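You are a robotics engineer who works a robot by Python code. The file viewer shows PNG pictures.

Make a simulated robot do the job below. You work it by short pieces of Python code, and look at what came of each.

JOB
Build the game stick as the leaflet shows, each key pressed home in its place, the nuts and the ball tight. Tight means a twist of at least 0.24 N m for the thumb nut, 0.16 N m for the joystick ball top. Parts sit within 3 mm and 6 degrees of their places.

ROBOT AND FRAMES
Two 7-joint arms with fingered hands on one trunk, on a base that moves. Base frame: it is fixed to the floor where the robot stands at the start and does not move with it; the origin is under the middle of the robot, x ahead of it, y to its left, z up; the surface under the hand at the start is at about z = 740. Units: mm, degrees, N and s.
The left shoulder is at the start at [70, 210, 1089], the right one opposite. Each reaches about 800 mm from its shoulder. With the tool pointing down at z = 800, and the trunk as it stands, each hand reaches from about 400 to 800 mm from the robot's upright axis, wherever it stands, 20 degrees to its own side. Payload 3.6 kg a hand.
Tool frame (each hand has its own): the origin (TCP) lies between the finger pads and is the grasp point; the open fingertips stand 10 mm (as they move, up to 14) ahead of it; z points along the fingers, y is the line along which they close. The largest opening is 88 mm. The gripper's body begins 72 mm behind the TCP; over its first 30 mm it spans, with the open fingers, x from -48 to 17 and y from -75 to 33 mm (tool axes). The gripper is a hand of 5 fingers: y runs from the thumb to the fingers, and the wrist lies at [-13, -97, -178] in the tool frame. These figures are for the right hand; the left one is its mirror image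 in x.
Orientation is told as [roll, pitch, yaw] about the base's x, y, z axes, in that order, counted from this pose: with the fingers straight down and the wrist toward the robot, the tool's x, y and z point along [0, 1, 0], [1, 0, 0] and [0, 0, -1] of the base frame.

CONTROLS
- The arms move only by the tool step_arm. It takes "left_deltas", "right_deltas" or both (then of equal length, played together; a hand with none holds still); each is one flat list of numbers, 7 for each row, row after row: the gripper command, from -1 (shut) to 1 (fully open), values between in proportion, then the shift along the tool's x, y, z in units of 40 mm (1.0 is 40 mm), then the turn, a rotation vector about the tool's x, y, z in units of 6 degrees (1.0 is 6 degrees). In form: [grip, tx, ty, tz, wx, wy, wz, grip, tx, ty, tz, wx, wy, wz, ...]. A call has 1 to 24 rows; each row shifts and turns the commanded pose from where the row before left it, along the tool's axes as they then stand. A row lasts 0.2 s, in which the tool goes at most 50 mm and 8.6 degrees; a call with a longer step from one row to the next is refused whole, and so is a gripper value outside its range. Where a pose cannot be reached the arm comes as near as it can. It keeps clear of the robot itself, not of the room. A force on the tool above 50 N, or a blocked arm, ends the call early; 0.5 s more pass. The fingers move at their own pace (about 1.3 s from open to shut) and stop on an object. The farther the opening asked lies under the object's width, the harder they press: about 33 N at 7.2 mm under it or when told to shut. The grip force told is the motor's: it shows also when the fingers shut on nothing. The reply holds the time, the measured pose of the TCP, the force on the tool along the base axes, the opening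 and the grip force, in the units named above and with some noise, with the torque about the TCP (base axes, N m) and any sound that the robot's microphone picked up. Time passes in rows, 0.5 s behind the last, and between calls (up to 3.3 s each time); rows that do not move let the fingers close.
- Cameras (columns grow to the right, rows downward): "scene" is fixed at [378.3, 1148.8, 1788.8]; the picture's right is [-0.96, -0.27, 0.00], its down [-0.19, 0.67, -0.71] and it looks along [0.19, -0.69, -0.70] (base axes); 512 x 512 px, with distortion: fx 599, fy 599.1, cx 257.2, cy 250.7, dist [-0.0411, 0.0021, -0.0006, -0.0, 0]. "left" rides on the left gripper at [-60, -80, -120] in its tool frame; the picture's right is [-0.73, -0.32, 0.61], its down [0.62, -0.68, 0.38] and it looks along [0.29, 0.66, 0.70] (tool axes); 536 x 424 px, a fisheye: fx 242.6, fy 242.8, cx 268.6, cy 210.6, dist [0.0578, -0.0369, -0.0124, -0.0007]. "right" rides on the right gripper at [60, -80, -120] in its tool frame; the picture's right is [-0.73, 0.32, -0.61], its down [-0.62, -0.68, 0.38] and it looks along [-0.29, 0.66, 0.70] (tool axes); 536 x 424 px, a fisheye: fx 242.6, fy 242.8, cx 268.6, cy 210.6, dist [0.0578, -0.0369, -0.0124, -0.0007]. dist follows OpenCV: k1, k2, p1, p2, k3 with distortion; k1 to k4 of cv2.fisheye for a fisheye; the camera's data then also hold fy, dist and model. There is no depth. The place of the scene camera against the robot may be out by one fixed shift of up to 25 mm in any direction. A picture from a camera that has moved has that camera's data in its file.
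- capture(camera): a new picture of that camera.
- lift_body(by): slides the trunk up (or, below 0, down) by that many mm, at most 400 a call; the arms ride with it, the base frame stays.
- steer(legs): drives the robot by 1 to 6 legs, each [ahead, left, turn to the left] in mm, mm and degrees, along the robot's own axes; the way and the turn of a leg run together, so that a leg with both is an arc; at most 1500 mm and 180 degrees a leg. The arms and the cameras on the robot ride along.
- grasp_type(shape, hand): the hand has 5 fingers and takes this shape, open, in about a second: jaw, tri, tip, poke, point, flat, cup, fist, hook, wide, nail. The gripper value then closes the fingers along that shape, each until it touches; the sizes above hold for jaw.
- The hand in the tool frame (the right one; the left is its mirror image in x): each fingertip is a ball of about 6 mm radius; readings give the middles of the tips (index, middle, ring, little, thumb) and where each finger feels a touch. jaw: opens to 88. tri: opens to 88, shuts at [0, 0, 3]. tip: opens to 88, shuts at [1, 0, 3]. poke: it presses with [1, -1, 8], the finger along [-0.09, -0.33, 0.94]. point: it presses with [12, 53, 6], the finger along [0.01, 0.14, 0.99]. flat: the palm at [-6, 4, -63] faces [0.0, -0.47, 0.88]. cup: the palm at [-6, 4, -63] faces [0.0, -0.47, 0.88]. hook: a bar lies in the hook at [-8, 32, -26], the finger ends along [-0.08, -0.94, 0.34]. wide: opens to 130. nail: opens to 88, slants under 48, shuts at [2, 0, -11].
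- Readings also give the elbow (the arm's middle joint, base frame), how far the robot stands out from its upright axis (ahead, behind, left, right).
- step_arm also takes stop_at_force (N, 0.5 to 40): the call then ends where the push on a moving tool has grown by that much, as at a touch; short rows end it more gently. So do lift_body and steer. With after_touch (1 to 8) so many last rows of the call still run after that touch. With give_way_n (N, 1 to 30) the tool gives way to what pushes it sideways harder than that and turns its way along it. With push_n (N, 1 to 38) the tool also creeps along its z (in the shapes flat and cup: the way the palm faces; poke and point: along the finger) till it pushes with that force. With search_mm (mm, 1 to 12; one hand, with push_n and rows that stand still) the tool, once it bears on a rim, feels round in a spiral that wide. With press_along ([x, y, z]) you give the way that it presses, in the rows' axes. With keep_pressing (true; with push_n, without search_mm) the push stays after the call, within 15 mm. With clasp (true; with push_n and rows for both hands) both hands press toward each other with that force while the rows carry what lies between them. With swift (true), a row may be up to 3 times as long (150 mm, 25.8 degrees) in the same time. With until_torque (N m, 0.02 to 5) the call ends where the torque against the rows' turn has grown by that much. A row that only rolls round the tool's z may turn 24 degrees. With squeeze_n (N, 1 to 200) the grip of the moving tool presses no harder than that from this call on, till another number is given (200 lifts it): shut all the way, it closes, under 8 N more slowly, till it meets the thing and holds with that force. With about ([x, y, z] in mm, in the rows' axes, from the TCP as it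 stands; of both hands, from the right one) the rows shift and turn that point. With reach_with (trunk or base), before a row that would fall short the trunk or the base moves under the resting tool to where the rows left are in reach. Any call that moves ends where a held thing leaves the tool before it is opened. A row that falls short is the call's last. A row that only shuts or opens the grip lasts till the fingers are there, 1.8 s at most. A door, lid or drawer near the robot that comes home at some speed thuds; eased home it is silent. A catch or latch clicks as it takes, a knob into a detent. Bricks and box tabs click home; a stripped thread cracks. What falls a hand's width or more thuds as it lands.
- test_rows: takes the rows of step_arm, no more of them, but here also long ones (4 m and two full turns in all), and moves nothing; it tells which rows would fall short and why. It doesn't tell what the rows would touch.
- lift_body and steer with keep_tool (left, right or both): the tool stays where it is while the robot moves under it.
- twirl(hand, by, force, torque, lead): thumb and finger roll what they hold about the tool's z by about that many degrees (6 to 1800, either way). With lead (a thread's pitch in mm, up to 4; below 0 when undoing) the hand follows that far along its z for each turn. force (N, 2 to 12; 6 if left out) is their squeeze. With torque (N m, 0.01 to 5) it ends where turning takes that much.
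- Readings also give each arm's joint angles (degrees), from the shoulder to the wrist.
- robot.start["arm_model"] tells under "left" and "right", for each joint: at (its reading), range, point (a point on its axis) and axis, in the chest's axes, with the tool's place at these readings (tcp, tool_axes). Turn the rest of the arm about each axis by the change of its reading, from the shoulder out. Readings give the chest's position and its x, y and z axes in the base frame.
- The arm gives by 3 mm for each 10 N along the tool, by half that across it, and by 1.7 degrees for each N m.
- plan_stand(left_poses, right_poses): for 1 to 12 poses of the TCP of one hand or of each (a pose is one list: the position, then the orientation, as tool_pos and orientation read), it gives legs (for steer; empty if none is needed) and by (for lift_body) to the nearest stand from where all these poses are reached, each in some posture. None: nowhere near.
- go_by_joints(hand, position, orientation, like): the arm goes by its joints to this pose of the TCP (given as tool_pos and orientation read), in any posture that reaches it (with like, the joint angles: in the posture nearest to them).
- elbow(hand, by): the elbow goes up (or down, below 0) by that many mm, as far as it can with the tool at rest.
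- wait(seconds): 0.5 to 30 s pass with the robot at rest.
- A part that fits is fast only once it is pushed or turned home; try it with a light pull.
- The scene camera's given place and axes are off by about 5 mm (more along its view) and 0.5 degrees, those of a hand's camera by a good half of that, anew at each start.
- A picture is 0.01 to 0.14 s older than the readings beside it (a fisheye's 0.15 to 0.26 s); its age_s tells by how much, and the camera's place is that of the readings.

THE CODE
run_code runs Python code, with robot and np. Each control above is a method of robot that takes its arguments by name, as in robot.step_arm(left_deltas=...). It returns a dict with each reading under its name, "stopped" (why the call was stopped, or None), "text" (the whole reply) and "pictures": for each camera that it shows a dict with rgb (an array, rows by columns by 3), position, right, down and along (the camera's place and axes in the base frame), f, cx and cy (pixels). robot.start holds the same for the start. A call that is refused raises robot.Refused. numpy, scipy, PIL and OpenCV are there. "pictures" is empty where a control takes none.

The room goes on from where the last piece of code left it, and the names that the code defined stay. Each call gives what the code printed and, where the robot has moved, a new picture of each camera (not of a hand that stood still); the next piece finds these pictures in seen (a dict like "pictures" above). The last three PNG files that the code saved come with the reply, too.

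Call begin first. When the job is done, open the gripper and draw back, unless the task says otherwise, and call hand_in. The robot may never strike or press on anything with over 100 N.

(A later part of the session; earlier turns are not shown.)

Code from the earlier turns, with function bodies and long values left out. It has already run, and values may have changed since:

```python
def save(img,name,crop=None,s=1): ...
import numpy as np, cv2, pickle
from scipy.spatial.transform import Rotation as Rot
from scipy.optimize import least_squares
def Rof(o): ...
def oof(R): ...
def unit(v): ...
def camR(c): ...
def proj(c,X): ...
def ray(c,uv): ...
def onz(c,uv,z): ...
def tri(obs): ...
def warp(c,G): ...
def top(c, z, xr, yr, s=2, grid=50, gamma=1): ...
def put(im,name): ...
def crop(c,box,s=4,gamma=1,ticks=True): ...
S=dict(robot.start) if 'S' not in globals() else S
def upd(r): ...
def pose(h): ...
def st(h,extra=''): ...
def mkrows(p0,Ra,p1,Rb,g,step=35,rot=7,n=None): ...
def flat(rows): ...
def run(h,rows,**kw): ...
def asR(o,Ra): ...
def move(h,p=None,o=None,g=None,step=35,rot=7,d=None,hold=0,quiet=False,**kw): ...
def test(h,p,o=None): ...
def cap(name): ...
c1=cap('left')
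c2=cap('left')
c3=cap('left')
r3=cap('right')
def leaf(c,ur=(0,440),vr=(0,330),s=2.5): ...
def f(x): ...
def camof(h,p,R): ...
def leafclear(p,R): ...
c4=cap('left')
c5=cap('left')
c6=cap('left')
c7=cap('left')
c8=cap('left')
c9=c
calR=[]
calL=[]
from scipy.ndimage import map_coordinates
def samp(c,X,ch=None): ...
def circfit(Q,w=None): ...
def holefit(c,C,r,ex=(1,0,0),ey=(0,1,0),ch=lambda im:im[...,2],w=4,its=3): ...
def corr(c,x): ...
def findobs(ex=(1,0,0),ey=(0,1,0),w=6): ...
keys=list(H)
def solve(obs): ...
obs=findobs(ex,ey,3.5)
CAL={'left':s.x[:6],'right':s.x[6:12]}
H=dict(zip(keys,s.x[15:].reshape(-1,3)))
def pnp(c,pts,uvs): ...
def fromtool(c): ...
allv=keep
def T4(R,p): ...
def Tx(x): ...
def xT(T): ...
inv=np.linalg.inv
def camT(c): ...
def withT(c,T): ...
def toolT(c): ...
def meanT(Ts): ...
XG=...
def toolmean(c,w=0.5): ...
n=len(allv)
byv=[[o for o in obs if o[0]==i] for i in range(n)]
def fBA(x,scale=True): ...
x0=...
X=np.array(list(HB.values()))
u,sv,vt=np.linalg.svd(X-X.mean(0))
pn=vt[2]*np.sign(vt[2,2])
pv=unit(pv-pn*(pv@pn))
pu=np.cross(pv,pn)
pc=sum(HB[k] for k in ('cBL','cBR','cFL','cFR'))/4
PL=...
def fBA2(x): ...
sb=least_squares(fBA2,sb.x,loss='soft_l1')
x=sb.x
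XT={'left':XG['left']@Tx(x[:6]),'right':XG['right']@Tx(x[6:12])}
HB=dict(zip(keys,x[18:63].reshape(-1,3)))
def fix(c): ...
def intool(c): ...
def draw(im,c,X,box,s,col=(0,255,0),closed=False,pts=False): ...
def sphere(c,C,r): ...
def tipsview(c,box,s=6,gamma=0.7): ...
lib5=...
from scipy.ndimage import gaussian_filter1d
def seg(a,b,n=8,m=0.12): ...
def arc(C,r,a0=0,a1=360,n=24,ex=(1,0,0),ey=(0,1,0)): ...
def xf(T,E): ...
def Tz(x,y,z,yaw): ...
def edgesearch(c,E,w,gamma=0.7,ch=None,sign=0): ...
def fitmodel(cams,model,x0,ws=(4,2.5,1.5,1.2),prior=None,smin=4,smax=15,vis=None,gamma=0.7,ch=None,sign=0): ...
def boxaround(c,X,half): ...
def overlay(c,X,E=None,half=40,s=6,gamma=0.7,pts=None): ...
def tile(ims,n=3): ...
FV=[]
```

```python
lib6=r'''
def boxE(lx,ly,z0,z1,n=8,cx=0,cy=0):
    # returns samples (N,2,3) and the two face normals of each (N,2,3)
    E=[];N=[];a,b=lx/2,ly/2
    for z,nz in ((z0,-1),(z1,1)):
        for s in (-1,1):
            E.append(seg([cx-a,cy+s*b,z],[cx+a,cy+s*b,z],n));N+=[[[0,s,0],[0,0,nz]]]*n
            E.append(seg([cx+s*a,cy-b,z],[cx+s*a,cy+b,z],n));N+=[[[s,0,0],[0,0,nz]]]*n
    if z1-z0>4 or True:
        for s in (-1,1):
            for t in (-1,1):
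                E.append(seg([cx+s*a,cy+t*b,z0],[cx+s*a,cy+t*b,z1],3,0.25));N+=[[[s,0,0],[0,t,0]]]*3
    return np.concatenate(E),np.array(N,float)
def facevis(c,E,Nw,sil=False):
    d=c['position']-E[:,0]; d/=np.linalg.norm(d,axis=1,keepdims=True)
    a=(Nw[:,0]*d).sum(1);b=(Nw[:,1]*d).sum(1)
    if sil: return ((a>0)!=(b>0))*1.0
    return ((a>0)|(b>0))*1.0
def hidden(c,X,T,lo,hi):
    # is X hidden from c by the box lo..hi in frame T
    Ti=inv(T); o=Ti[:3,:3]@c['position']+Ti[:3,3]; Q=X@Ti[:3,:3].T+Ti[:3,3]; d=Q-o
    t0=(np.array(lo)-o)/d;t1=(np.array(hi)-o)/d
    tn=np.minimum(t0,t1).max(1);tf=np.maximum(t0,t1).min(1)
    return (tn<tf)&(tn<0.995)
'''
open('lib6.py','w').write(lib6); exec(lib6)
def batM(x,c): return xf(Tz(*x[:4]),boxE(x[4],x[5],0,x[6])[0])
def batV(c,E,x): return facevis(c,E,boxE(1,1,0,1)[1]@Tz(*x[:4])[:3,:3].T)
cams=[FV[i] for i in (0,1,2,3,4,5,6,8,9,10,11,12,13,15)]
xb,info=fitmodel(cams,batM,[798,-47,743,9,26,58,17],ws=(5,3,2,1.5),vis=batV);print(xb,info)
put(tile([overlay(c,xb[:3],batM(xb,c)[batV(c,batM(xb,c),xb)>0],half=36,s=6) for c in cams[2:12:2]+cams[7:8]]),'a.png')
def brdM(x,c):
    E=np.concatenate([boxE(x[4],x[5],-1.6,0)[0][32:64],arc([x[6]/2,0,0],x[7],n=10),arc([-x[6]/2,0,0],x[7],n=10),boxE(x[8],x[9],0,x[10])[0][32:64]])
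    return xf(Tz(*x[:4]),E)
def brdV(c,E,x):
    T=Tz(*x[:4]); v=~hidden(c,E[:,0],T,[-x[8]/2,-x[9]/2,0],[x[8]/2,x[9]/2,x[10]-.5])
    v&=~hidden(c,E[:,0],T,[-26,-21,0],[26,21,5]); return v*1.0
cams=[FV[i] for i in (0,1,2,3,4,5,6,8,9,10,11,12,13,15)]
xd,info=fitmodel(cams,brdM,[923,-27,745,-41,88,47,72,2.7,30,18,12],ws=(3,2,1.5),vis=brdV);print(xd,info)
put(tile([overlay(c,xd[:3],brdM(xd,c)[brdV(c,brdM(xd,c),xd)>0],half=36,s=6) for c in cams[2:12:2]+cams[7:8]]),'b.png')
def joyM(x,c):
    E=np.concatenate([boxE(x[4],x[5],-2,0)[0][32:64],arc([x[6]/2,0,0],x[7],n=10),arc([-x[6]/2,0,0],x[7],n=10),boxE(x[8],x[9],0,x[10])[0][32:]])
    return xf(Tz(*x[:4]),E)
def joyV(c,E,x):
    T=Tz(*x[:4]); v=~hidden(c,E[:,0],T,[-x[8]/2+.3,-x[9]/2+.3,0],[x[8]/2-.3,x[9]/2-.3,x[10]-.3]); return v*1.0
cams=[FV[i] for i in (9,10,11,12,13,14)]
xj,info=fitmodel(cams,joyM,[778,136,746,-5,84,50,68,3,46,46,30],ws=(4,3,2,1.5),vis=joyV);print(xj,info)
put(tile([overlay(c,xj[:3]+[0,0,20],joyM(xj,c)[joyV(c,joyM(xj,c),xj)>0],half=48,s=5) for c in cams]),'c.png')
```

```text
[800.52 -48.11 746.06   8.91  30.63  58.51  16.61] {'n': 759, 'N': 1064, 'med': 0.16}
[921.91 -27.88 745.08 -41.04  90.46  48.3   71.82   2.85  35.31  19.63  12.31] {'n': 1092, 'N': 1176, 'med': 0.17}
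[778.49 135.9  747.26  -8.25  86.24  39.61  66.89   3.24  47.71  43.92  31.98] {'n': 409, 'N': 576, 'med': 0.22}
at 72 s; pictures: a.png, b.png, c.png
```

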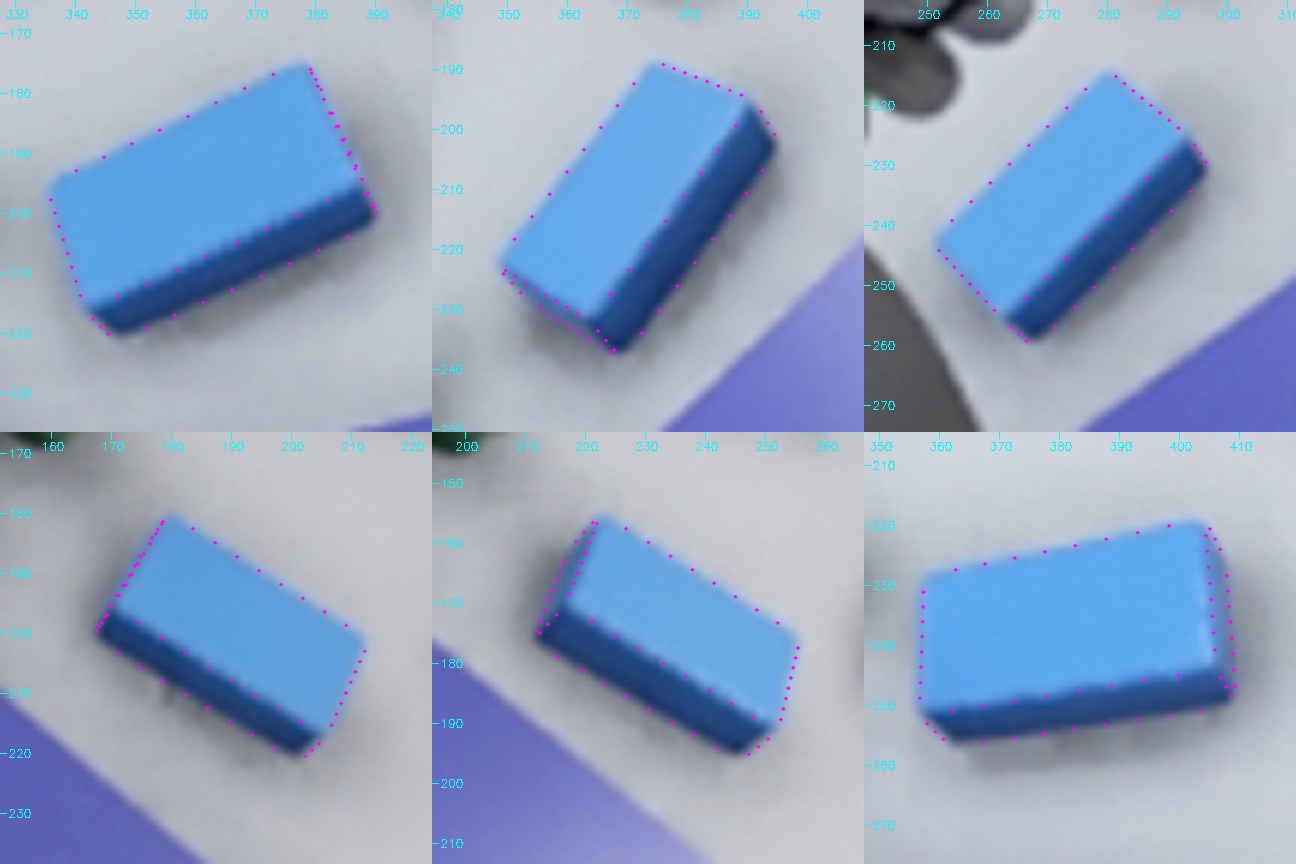

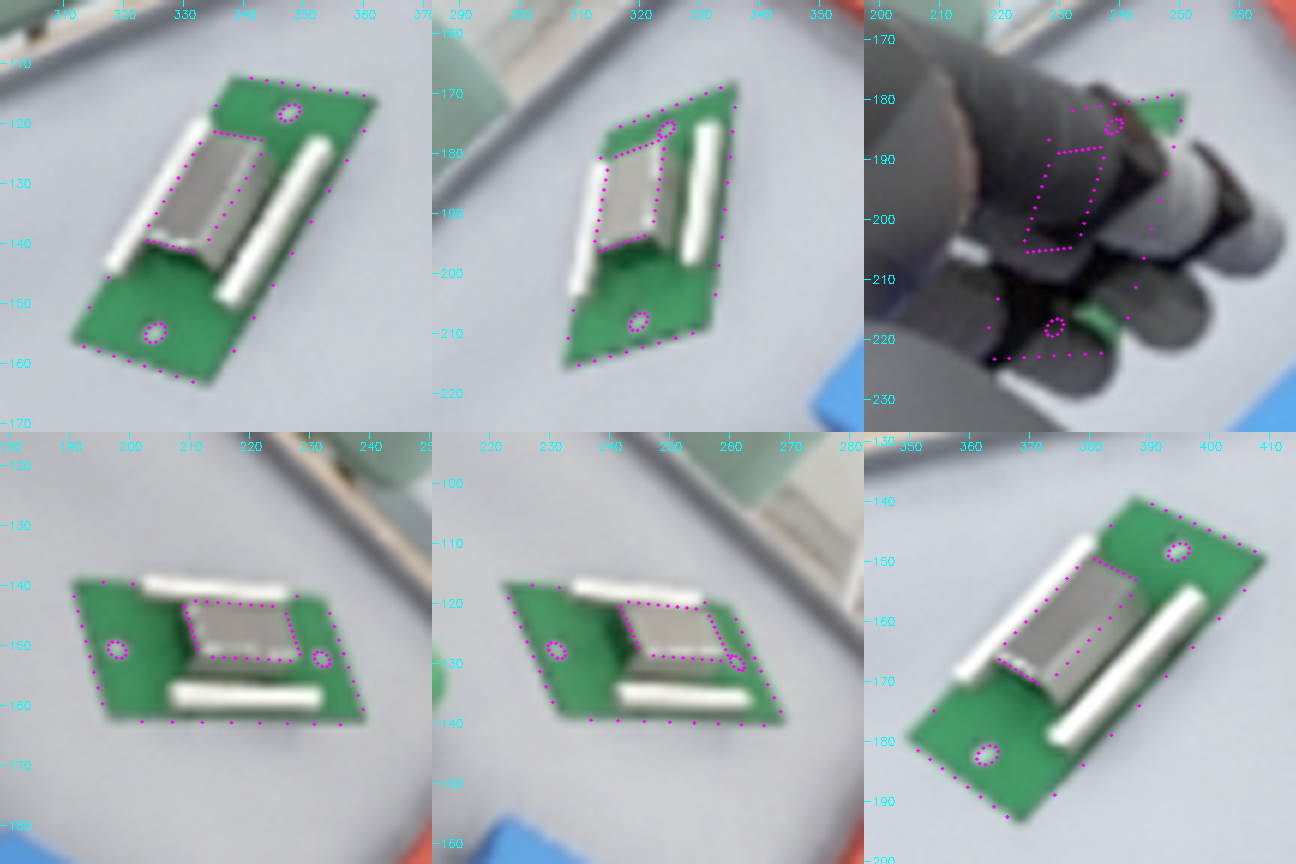

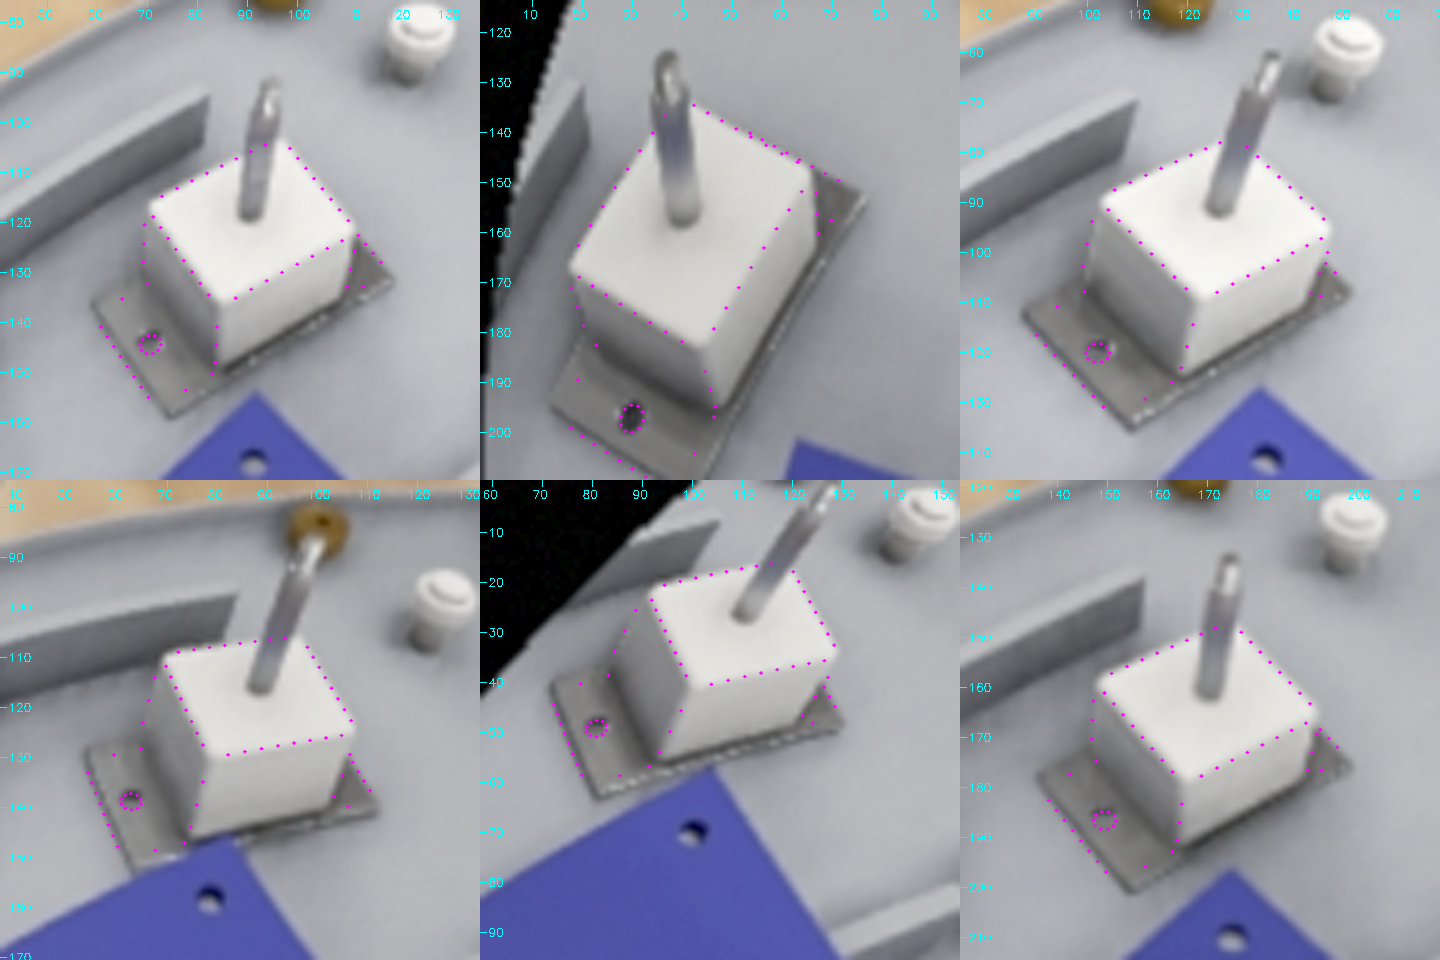

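```python
lib7=r'''
def tpose(h,w=0.5):
    c=cap(h); T=toolmean(c,w); return T
def look(h,wait=0.5):
    if wait: upd(robot.wait(seconds=wait))
    return fix(cap(h))
def drive(x,y,hd=-4.2,**kw):
    bx,by,bh=S['robot x, y, heading']; a=np.radians(bh); d=np.array([x-bx,y-by])
    r=upd(robot.steer(legs=[[float(d@[np.cos(a),np.sin(a)]),float(d@[-np.sin(a),np.cos(a)]),float(hd-bh)]],**kw))
    print('base',S['robot x, y, heading'],S['stopped']); return r
'''
open('lib7.py','w').write(lib7); exec(lib7)
r=move('left',[620,80,930],[0,0,-4])
drive(140,230)
CV=[]
views=[([720,520,900],[0,0,-21]),([700,540,860],[0,0,-21]),([740,490,860],[0,0,10]),([690,450,860],[0,0,-21]),([700,560,870],[0,0,-55]),([740,560,880],[0,-10,30])]
for p,o in views:
    t=test('left',p,o)
    if not t.startswith('every'): print(p,o,t); continue
    r=move('left',p,o,quiet=True); CV.append(look('left'))
put(tile([(255*(c['rgb']/255)**0.7).astype(np.uint8) for c in CV],3),'a.png')
put(tile([top(c,745,(540,840),(280,660),1.7,gamma=0.6) for c in CV[:4]],2),'b.png')
```

```text
left t 74.3 p [618.6, 78.4, 928.6] o [0.1, 0.0, -3.3] F [-0.8, 0.0, 1.1] M [0.02, 0.03, 0.02] gap 85.9 gf 0.0 stop: None
    | left joints allow a turn about the tool's z of: [120.0, -80.0]
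base [141.6, 227.0, -3.9] None
at 90 s; pictures: scene, right, left, a.png, b.png
```

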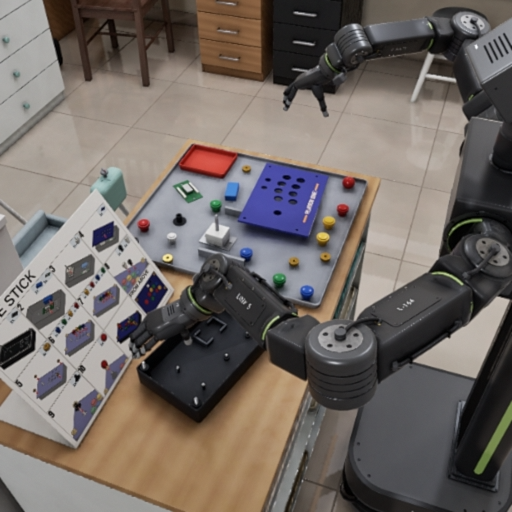

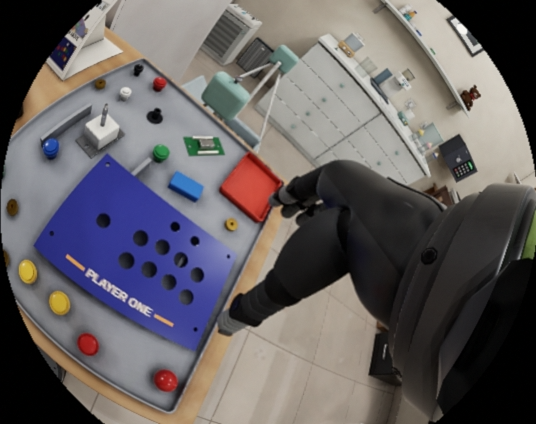

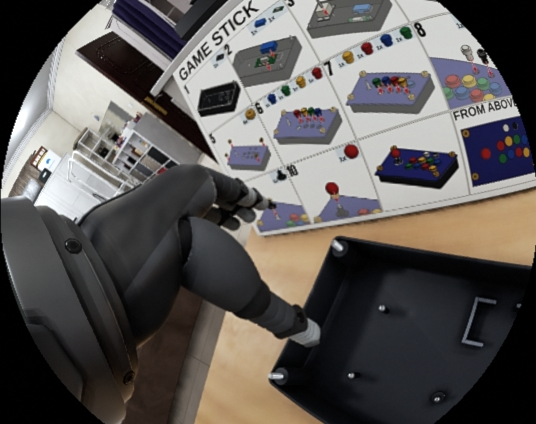

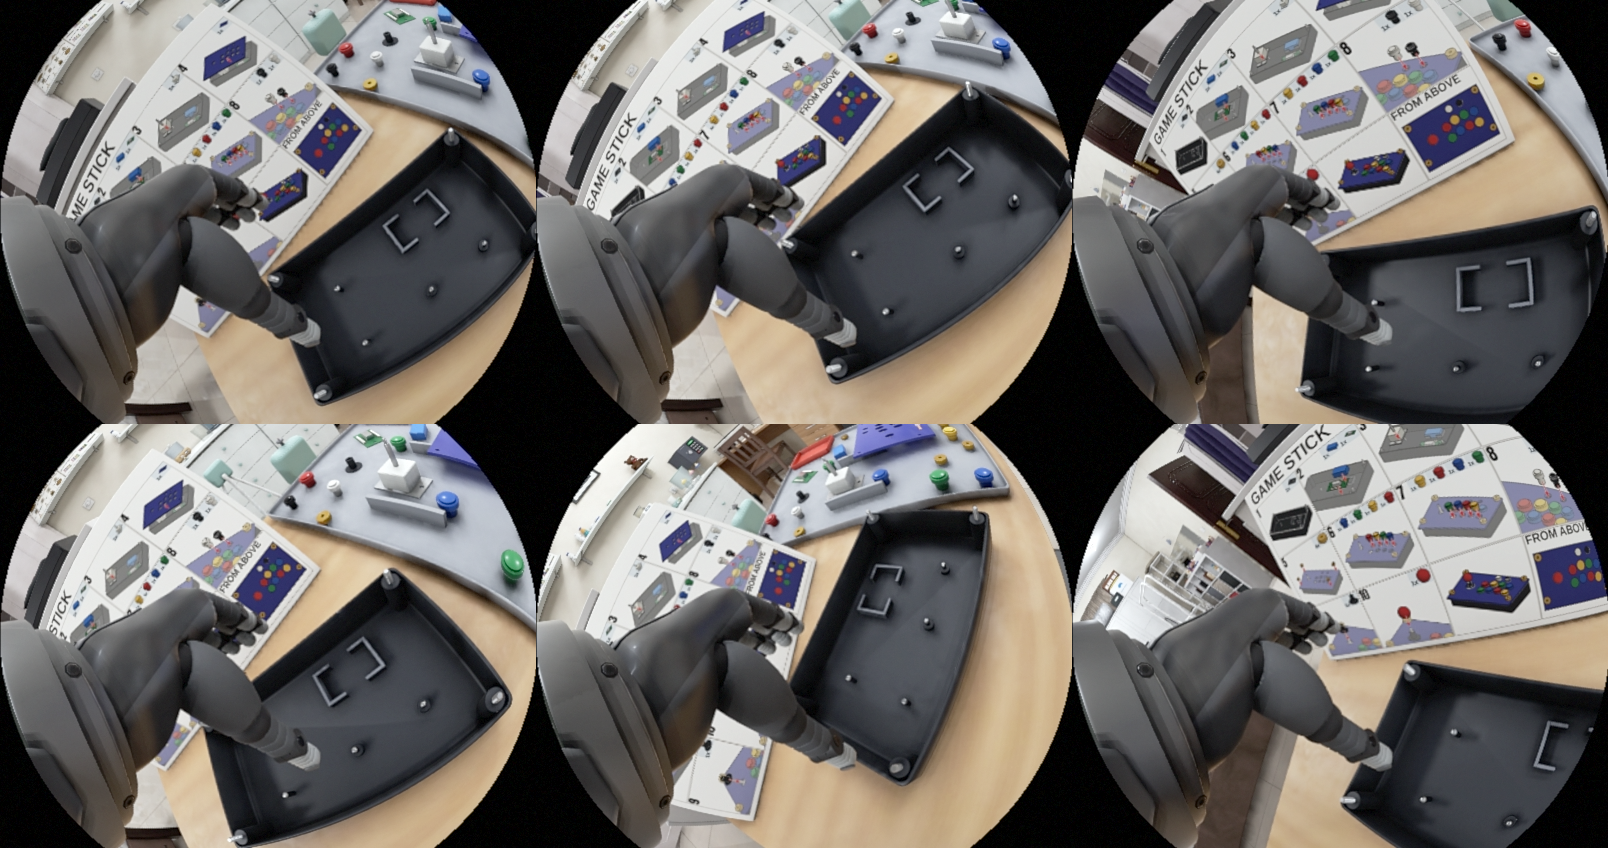

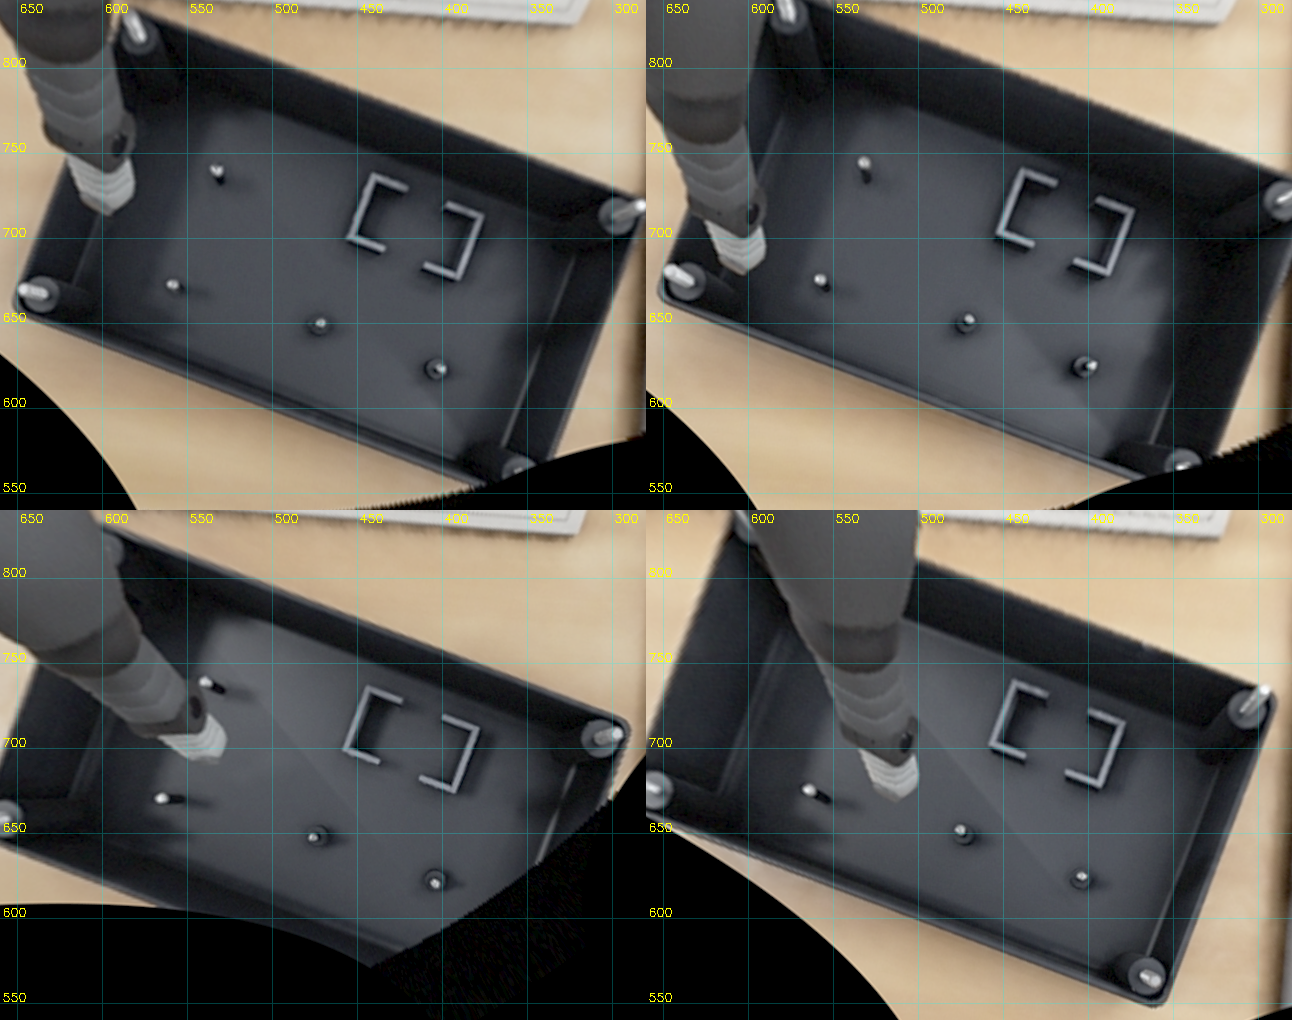

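```python
def blob(c,X,rad=7):
    uv=proj(c,np.array(X,float)); u,v=np.round(uv).astype(int)
    if not(rad<u<536-rad-1 and rad<v<424-rad-1): return None
    im=c['rgb'][v-rad:v+rad+1,u-rad:u+rad+1].astype(float).mean(2); bg=np.median(im)
    if bg>70 or im.max()<bg+50: return None
    w=np.clip(im-(bg+0.3*(im.max()-bg)),0,None); yy,xx=np.mgrid[-rad:rad+1,-rad:rad+1]
    return np.array([u+(w*xx).sum()/w.sum(),v+(w*yy).sum()/w.sum()])
pins={}
for k,X in {'jb':(733,529,757),'jf':(669,553,757),'bl':(646,472,757),'br':(621,405,757)}.items():
    o=[(c,blob(c,X)) for c in CV]; o=[a for a in o if a[1] is not None]; pins[k],e=tri(o); print(k,pins[k],e)
print(np.linalg.norm(pins['jb']-pins['jf']),np.linalg.norm(pins['bl']-pins['br']))
put(tile([overlay(CV[i],pins[k],half=16,s=10,gamma=0.55,pts=[pins[k]]) for k in pins for i in (1,2,4,5)],4),'a.png')
put(tile([overlay(CV[i],X,half=26,s=7,gamma=0.55) for i,X in ((1,(790,555,795)),(5,(790,555,795)),(1,(665,603,795)),(2,(665,603,795)),(3,(700,325,795)),(1,(700,325,795)),(3,(575,370,795)),(4,(575,370,795)))],4),'b.png')
put(tile([overlay(CV[i],(705,420,750),half=52,s=5,gamma=0.5) for i in range(6)],3),'c.png')
```

```text
jb [733.83 530.29 762.46] [0.9, 0.5, 0.4, 0.2, 0.1]
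jf [670.62 554.65 761.59] [0.4, 0.5, 0.3, 0.6, 0.4, 0.3]
bl [649.31 472.36 759.82] [0.2, 0.3, 0.4, 0.8, 0.4, 0.1]
br [623.81 404.83 758.96] [0.4, 0.6, 0.1, 0.6, 0.5]
67.7547927662725 72.19264818004058
at 90 s; pictures: a.png, b.png, c.png
```

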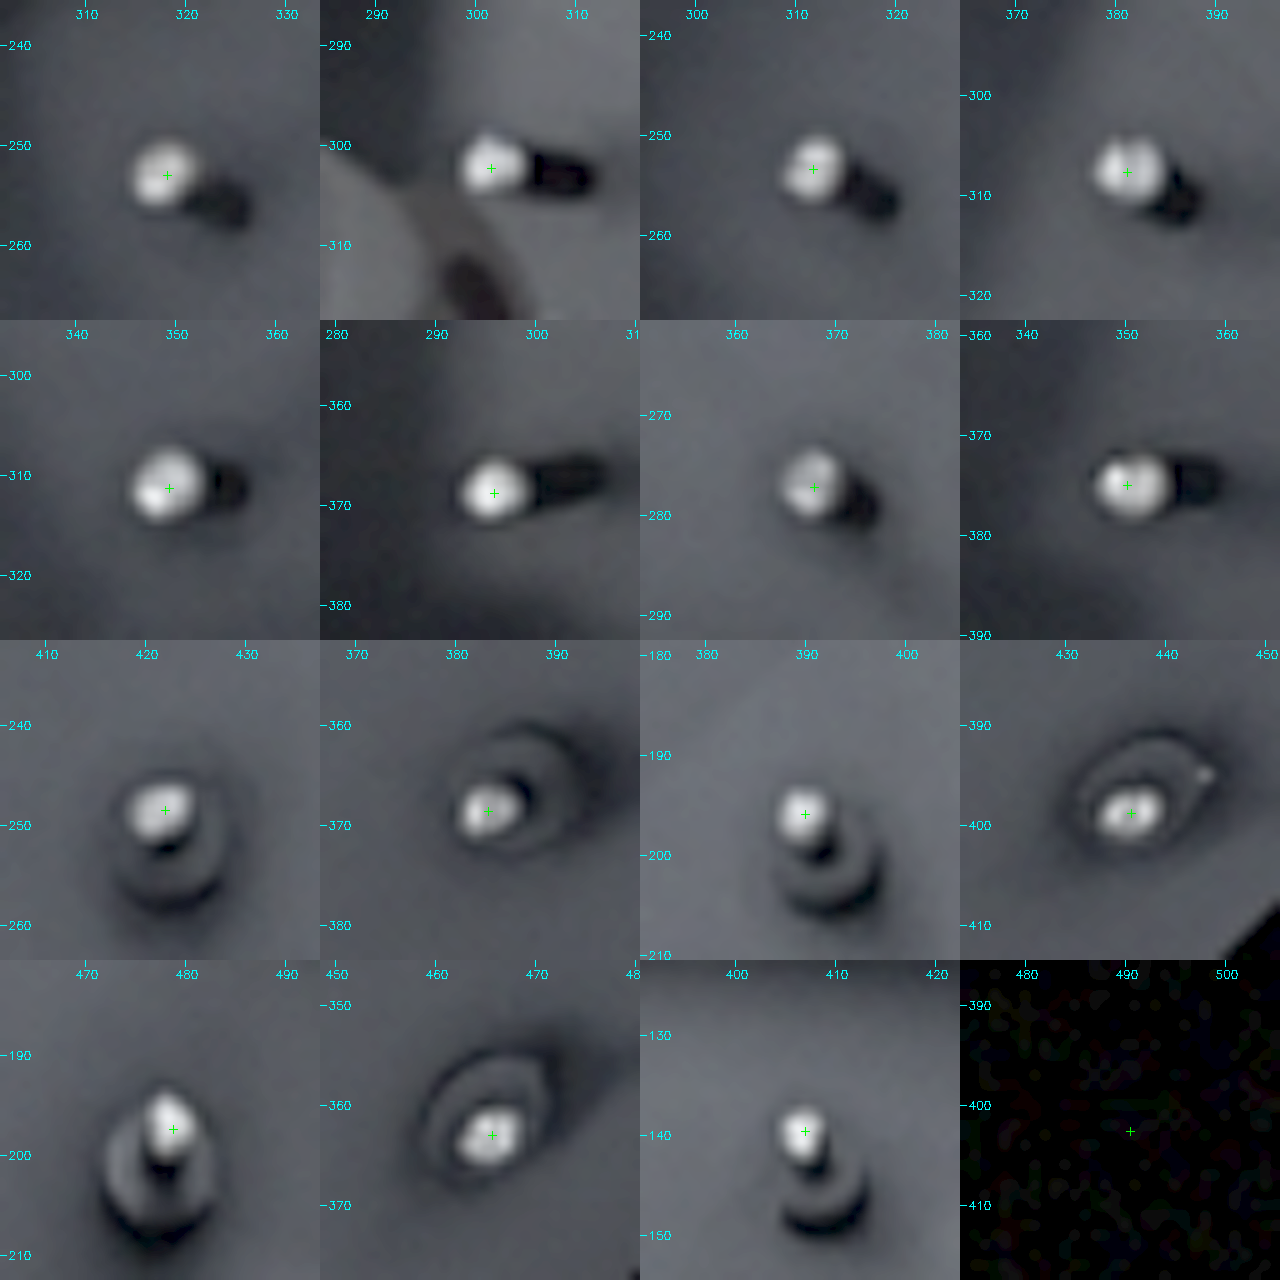

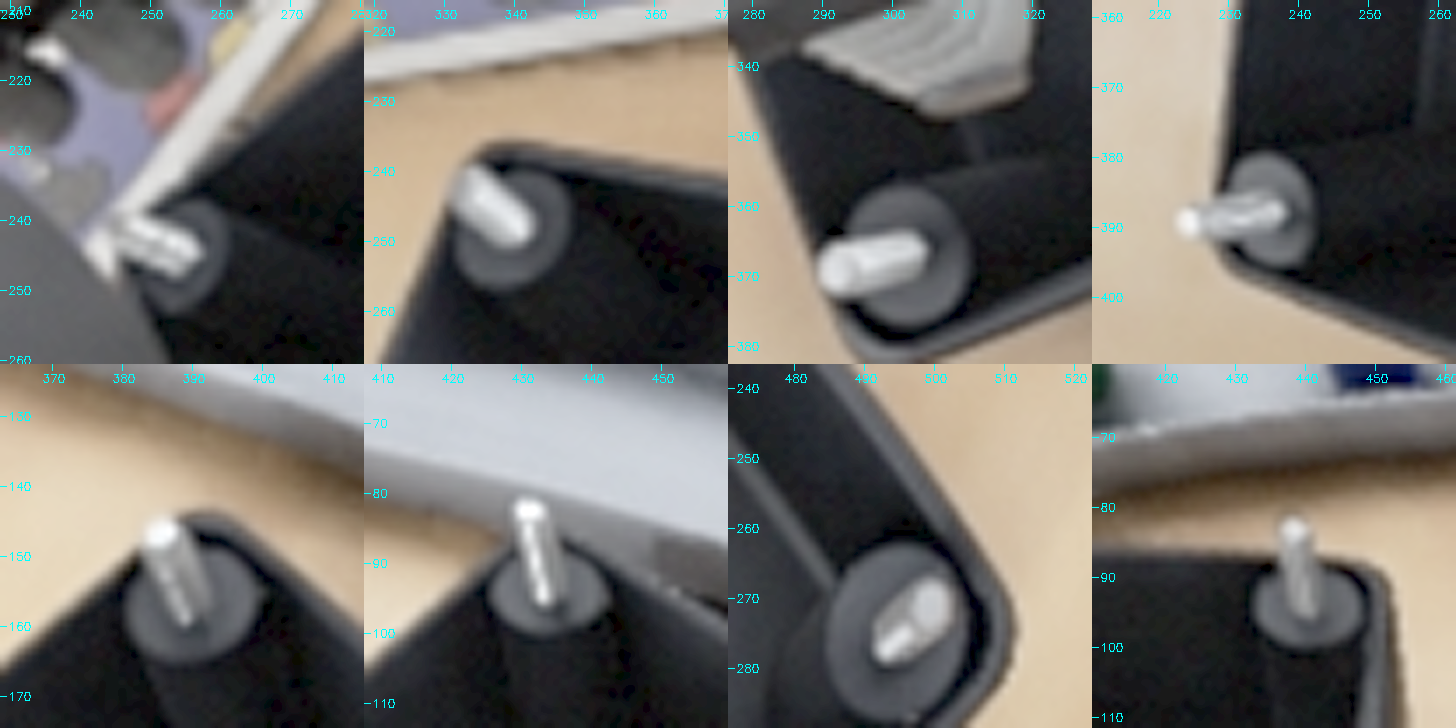

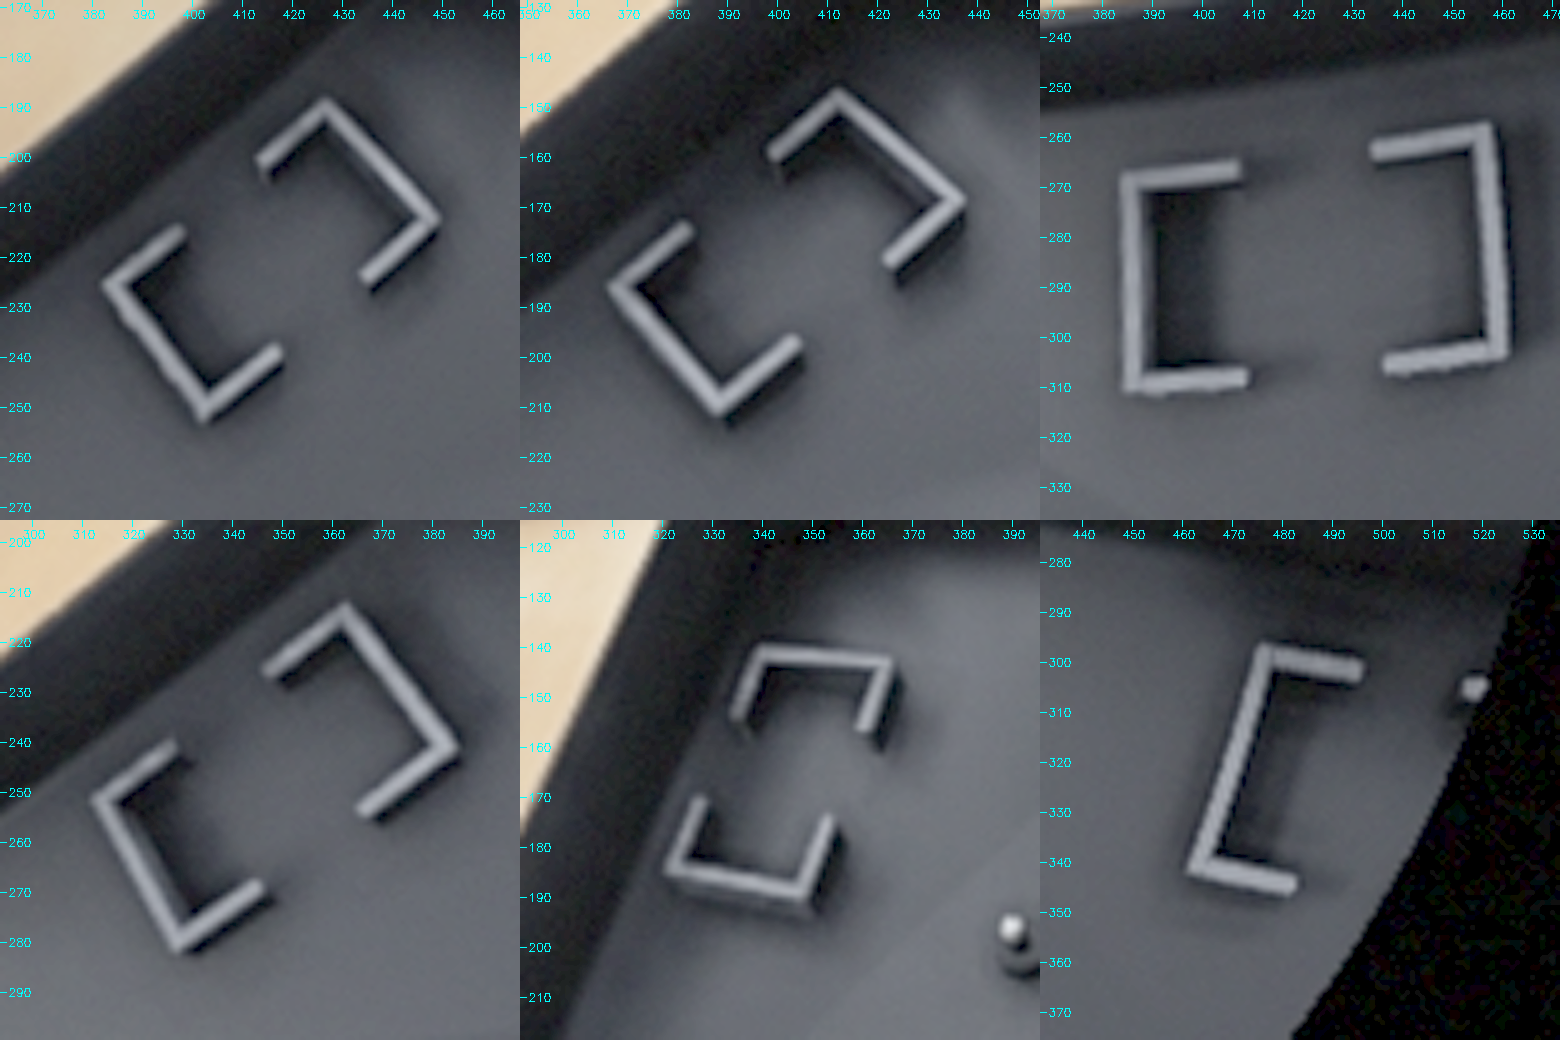

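```python
po={'BL':[(1,(254,245.5)),(5,(339.5,248.5))],'FL':[(1,(302.5,367)),(2,(236,387.5))],'BR':[(3,(389.7,157.5)),(1,(434,93.3))],'FR':[(3,(495,275)),(4,(440.3,94.3))],
 'tFL':[(1,(292.5,369)),(2,(224,389))],'tBR':[(3,(385.5,146.5)),(1,(431,82.3))],'tFR':[(3,(499.5,271)),(4,(438.3,83))],
 'k1':[(1,(368,186)),(2,(385.7,269)),(4,(322,184))],'k2':[(1,(388.5,210)),(2,(386.5,309)),(4,(348,189.5))],'k3':[(1,(412,148)),(2,(456,259)),(4,(339.5,141))],'k4':[(1,(435.5,168.5)),(2,(459.5,302.5)),(4,(365,143))]}
PO={}
for k,v in po.items(): PO[k],e=tri([(CV[i],uv) for i,uv in v]); print(k,PO[k],e)
cen=sum(PO[k] for k in ('BL','FL','BR','FR'))/4; d=PO['BL']+PO['FL']-PO['BR']-PO['FR']; yaw=np.degrees(np.arctan2(d[1],d[0]))-90
TC=Tz(*cen,yaw); print(cen,yaw)
for k,v in list(PO.items())+list(pins.items()): print(k,(inv(TC)@np.r_[v,1])[:3])
```

```text
BL [788.21 564.75 789.85] [0.6, 0.6]
FL [661.4  612.18 789.09] [0.0, 0.0]
BR [697.85 330.8  792.54] [1.0, 1.0]
FR [572.23 376.41 789.28] [0.7, 0.7]
tFL [661.59 611.58 805.82] [0.2, 0.2]
tBR [699.9  328.28 805.12] [0.8, 0.8]
tFR [572.25 376.58 805.72] [0.4, 0.4]
k1 [732.1  442.31 756.9 ] [0.4, 0.4, 0.0]
k2 [698.53 454.98 755.34] [0.4, 0.2, 0.2]
k3 [709.73 382.3  757.52] [0.4, 0.5, 0.1]
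k4 [675.69 394.83 756.89] [0.7, 0.7, 0.2]
[679.92 471.03 790.19] -20.917582090037868
BL [ 67.69 126.21  -0.34]
FL [-67.69 125.23  -1.1 ]
BR [  66.81 -124.59    2.35]
FR [ -66.81 -126.84   -0.91]
tFL [-67.3  124.73  15.63]
tBR [  69.63 -126.22   14.93]
tFR [ -66.85 -126.67   15.53]
k1 [ 59.    -8.21 -33.29]
k2 [ 23.11  -8.36 -34.84]
k3 [ 59.53 -72.24 -32.67]
k4 [ 23.25 -72.69 -33.3 ]
jb [ 29.2   74.6  -27.73]
jf [-38.54  74.79 -28.6 ]
bl [-29.07  -9.69 -30.36]
br [-28.78 -81.87 -31.23]
at 90 s; pictures: none, as the robot has not moved
```

```python
lib8=r'''
# case frame: origin mid of studs at post top, X away from the player, Y left
CP=dict(rp=8.0,ax=78.,ay=136.,zr=0.,kx=41.3,ky=-40.4,kz=-33.5,ka=18.,kb=32.,kt=1.5,zj=-28.2,zb=-30.8) if 'CP' not in globals() else CP
def caseE(P):
    E=[];sg=[]
    for sx in (-1,1):
        for sy in (-1,1):
            E.append(arc([68*sx,126*sy,0],P['rp'],n=16)); sg+=[-1]*16
    a,b,z=P['ax'],P['ay'],P['zr']
    for p,q in (([a,-b],[a,b]),([a,b],[-a,b]),([-a,b],[-a,-b]),([-a,-b],[a,-b])):
        E.append(seg(p+[z],q+[z],24,0.1)); sg+=[1]*24
    for t,s in ((P['kt'],-1),(-P['kt'],1)):
        a,b=P['ka']+t,P['kb']+t; o=np.array([P['kx'],P['ky'],P['kz']])
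        for p,q,n in (([a,-b],[a,-14],4),([a,14],[a,b],4),([a,b],[-a,b],8),([-a,b],[-a,14],4),([-a,-14],[-a,-b],4),([-a,-b],[a,-b],8)):
            E.append(seg(o+(p+[0]),o+(q+[0]),n,0.2 if n==4 else 0.12)); sg+=[s]*n
    return np.concatenate(E),np.array(sg)
def casepins(P): return np.array([[29,75,P['zj']],[-39,75,P['zj']],[-29,-10,P['zb']],[-29,-82,P['zb']]])
def signedsearch(c,E,sg,w,gamma=0.6,ch=None):
    # sg=+1: brighter to the right of the tangent seen from above (outside of a ccw loop)
    q1,nn,s1=edgesearch(c,E,w,gamma,ch,1); q2,_,s2=edgesearch(c,E,w,gamma,ch,-1)
    out=np.cross(E[:,1],[0,0,1.]); o=proj(c,E[:,0]+0.2*out)-proj(c,E[:,0]); pos=np.sign((o*nn).sum(1))*sg>0
    return np.where(pos[:,None],q1,q2),nn,np.where(pos,s1,s2)
HM={}
def handvis(c,X):
    uv=np.round(proj(c,X)).astype(int); m=c.get('mask',HM.get(c['name']))
    ok=(uv[:,0]>2)&(uv[:,0]<533)&(uv[:,1]>2)&(uv[:,1]<421)&(np.hypot(uv[:,0]-268.6,uv[:,1]-210.6)<262)
    if m is not None: ok&=m[np.clip(uv[:,1],0,423),np.clip(uv[:,0],0,535)]==0
    return ok
def mkmask(poly,mirror=False):
    m=np.zeros((424,536),np.uint8); p=np.array(poly)
    if mirror: p=np.stack([535-p[:,0],p[:,1]-3],1)
    cv2.fillPoly(m,[p.astype(np.int32)],1); return cv2.dilate(m,np.ones((7,7),np.uint8))
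hp=[(0,190),(75,210),(185,160),(215,165),(272,195),(268,215),(240,235),(262,280),(322,320),(322,347),(295,345),(185,292),(140,345),(130,424),(0,424)]
HM['left']=mkmask(hp); HM['right']=mkmask(hp,True)
def app(T,X): return np.asarray(X,float)@T[:3,:3].T+T[:3,3]
def casedata(c,T,P,w):
    E,sg=caseE(P); E=xf(T,E); q,nn,s=signedsearch(c,E,sg,w)
    ok=handvis(c,E[:,0])&(s>3)
    # the rim is the silhouette only where its outer wall is not seen
    out=np.cross(E[:,1],[0,0,1.]); 
    ok[64:160]&=((c['position']-E[64:160,0])*out[64:160]).sum(1)<0
    ok[64:160]&=s[64:160]>15
    X=app(T,casepins(P)); b=[blob(c,x,5) if v else None for x,v in zip(X,handvis(c,X))]
    return q,nn,ok*np.clip(s/8,0,1),b
def caseres(c,T,P,D):
    q,nn,wt,b=D; E,sg=caseE(P); r=((proj(c,app(T,E[:,0]))-q)*nn).sum(1)*wt
    X=proj(c,app(T,casepins(P)))
    return np.concatenate([r]+[(X[i]-b[i])*1.5 for i in range(4) if b[i] is not None])
'''
open('lib8.py','w').write(lib8); exec(lib8)
pk=list(CP); x=np.r_[cen,yaw,[CP[k] for k in pk],np.zeros(36)]
def unpack(x):
    return Tz(*x[:4]),dict(zip(pk,x[4:4+len(pk)])),[withT(c,c['T']@Tx(x[4+len(pk)+6*i:10+len(pk)+6*i])@XT['left']) for i,c in enumerate(CV)]
for w in (3,2,1.5):
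    T,Pp,cs=unpack(x); D=[casedata(c,T,Pp,w) for c in cs]
    def f(x):
        T,Pp,cs=unpack(x); d=x[4+len(pk):].reshape(-1,6)
        return np.concatenate([caseres(c,T,Pp,dd) for c,dd in zip(cs,D)]+[(d[:,:3]/0.5).ravel()*.3,(d[:,3:]/0.1).ravel()*.3])
    s=least_squares(f,x,loss='cauchy',f_scale=0.4); x=s.x
TC,CP,cs=unpack(x); print(x[:4],{k:round(v,2) for k,v in CP.items()}); print(x[4+len(pk):].reshape(-1,6), np.median(np.abs(s.fun[s.fun!=0])))
put(overlay(cs[1],TC[:3,3],xf(TC,caseE(CP)[0])[D[1][2]>0],half=170,s=3,pts=app(TC,casepins(CP))),'a.png')
```

```text
[680.55 470.91 789.17 -20.71] {'rp': np.float64(8.85), 'ax': np.float64(78.13), 'ay': np.float64(135.69), 'zr': np.float64(2.53), 'kx': np.float64(40.43), 'ky': np.float64(-40.3), 'kz': np.float64(-32.44), 'ka': np.float64(18.12), 'kb': np.float64(32.11), 'kt': np.float64(1.85), 'zj': np.float64(-26.92), 'zb': np.float64(-30.67)}
[[ 0.32 -2.13  0.9  -1.13  0.04  0.1 ]
 [-0.24 -0.47  0.47 -0.21  0.19  0.02]
 [-0.68 -0.09 -0.09 -0.39  0.52 -0.01]
 [-0.28  0.69 -0.46 -0.02  0.44 -0.01]
 [ 0.14 -0.57 -0.51 -0.1   0.07  0.01]
 [-0.07  0.52  0.15  0.08  0.06 -0.07]] 0.21516606593167675
at 90 s; pictures: a.png
```

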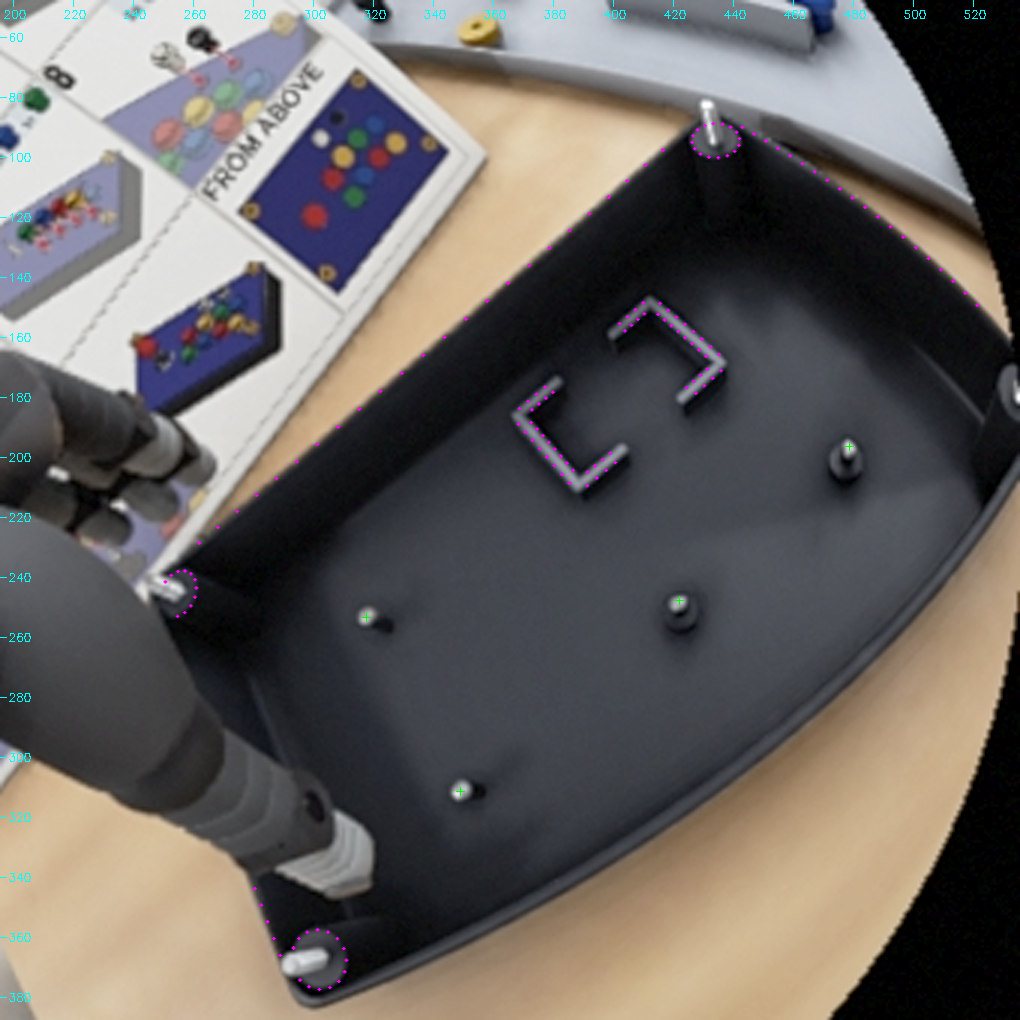

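```python
def rob(r,c=0.4): return np.sign(r)*c*np.sqrt(np.log1p((r/c)**2))
CP=dict(rp=8.8,ax=80.,ay=138.,zr=0.,kx=41.3,ky=-40.4,kz=-33.,ka=18.,kb=32.,kt=1.7,zj=-28.,zb=-30.8,jx=-5.,jy=75.,bx=-29.,by=-46.)
def casepins(P): return np.array([[P['jx']+34,P['jy'],P['zj']],[P['jx']-34,P['jy'],P['zj']],[P['bx'],P['by']+36,P['zb']],[P['bx'],P['by']-36,P['zb']]])
pk=list(CP); x=np.r_[cen,yaw,[CP[k] for k in pk],np.zeros(36)]
for w in (5,4,3,2,1.5):
    T,Pp,cs=unpack(x); D=[casedata(c,T,Pp,w) for c in cs]
    def f(x):
        T,Pp,cs=unpack(x); d=x[4+len(pk):].reshape(-1,6)
        return np.concatenate([rob(caseres(c,T,Pp,dd),w/4) for c,dd in zip(cs,D)]+[(d[:,:3]/0.5).ravel()*.5,(d[:,3:]/0.1).ravel()*.5])
    s=least_squares(f,x); x=s.x
TC,CP,cs=unpack(x); print(x[:4],{k:round(float(v),2) for k,v in CP.items()}); print(x[4+len(pk):].reshape(-1,6), np.median(np.abs(s.fun[s.fun!=0])))
for c,dd in zip(cs,D):
    r=caseres(c,TC,CP,dd); wt=dd[2]
    print([np.round(np.sqrt(np.mean(r[a:b][wt[a:b]>0]**2)),2).item() if (wt[a:b]>0).any() else None for a,b in ((0,16),(16,32),(32,48),(48,64),(64,88),(88,112),(112,136),(136,160),(160,224))],r[224:])
put(overlay(cs[0],TC[:3,3],xf(TC,caseE(CP)[0])[D[0][2]>0],half=170,s=3,pts=app(TC,casepins(CP))),'a.png')
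```

```text
[680.41 470.39 789.16 -20.65] {'rp': 8.83, 'ax': 82.08, 'ay': 139.97, 'zr': -2.24, 'kx': 39.9, 'ky': -40.1, 'kz': -31.83, 'ka': 18.06, 'kb': 32.06, 'kt': 1.85, 'zj': -27.37, 'zb': -29.5, 'jx': -4.88, 'jy': 75.23, 'bx': -29.81, 'by': -45.14}
[[-0.16  0.21 -0.05 -0.06  0.04  0.01]
 [-0.39 -0.26  0.46 -0.02  0.05  0.02]
 [ 0.23 -0.01  0.24 -0.03  0.07 -0.02]
 [ 0.31  0.48 -0.39 -0.04  0.01  0.01]
 [-0.12 -0.26 -0.2  -0.09 -0.01  0.02]
 [ 0.01 -0.   -0.07  0.01  0.01  0.  ]] 0.11509267050101898
[None, 0.35, 0.15, 0.48, 0.1, 0.16, 0.07, 0.54, 0.15] [-1.08  0.13 -0.01 -0.01  0.15  0.16  0.21 -0.3 ]
[0.09, 0.17, 0.2, 0.4, 0.17, 0.13, None, 0.86, 0.16] [-0.12 -0.13  0.04 -0.17 -0.09 -0.06 -0.32  0.08]
[None, 0.17, 0.35, 0.19, 0.2, 0.14, 0.26, 0.01, 0.22] [ 0.6   0.19  1.14 -0.21  0.39 -0.06]
[0.27, 0.23, 0.2, None, 0.09, 0.15, 0.06, 0.12, 0.12] [ 0.25 -0.02 -0.12  0.34 -0.2   0.03]
[0.38, 0.36, 0.23, None, 0.24, 0.09, None, 0.59, 0.26] [-0.19  0.85  0.3   0.02  0.45  0.53  0.09 -0.38]
[None, 0.26, None, 0.34, 0.08, 0.1, 0.02, None, 0.16] [ 0.04 -0.2  -0.25  0.03 -0.05  0.01]
at 90 s; pictures: a.png
```

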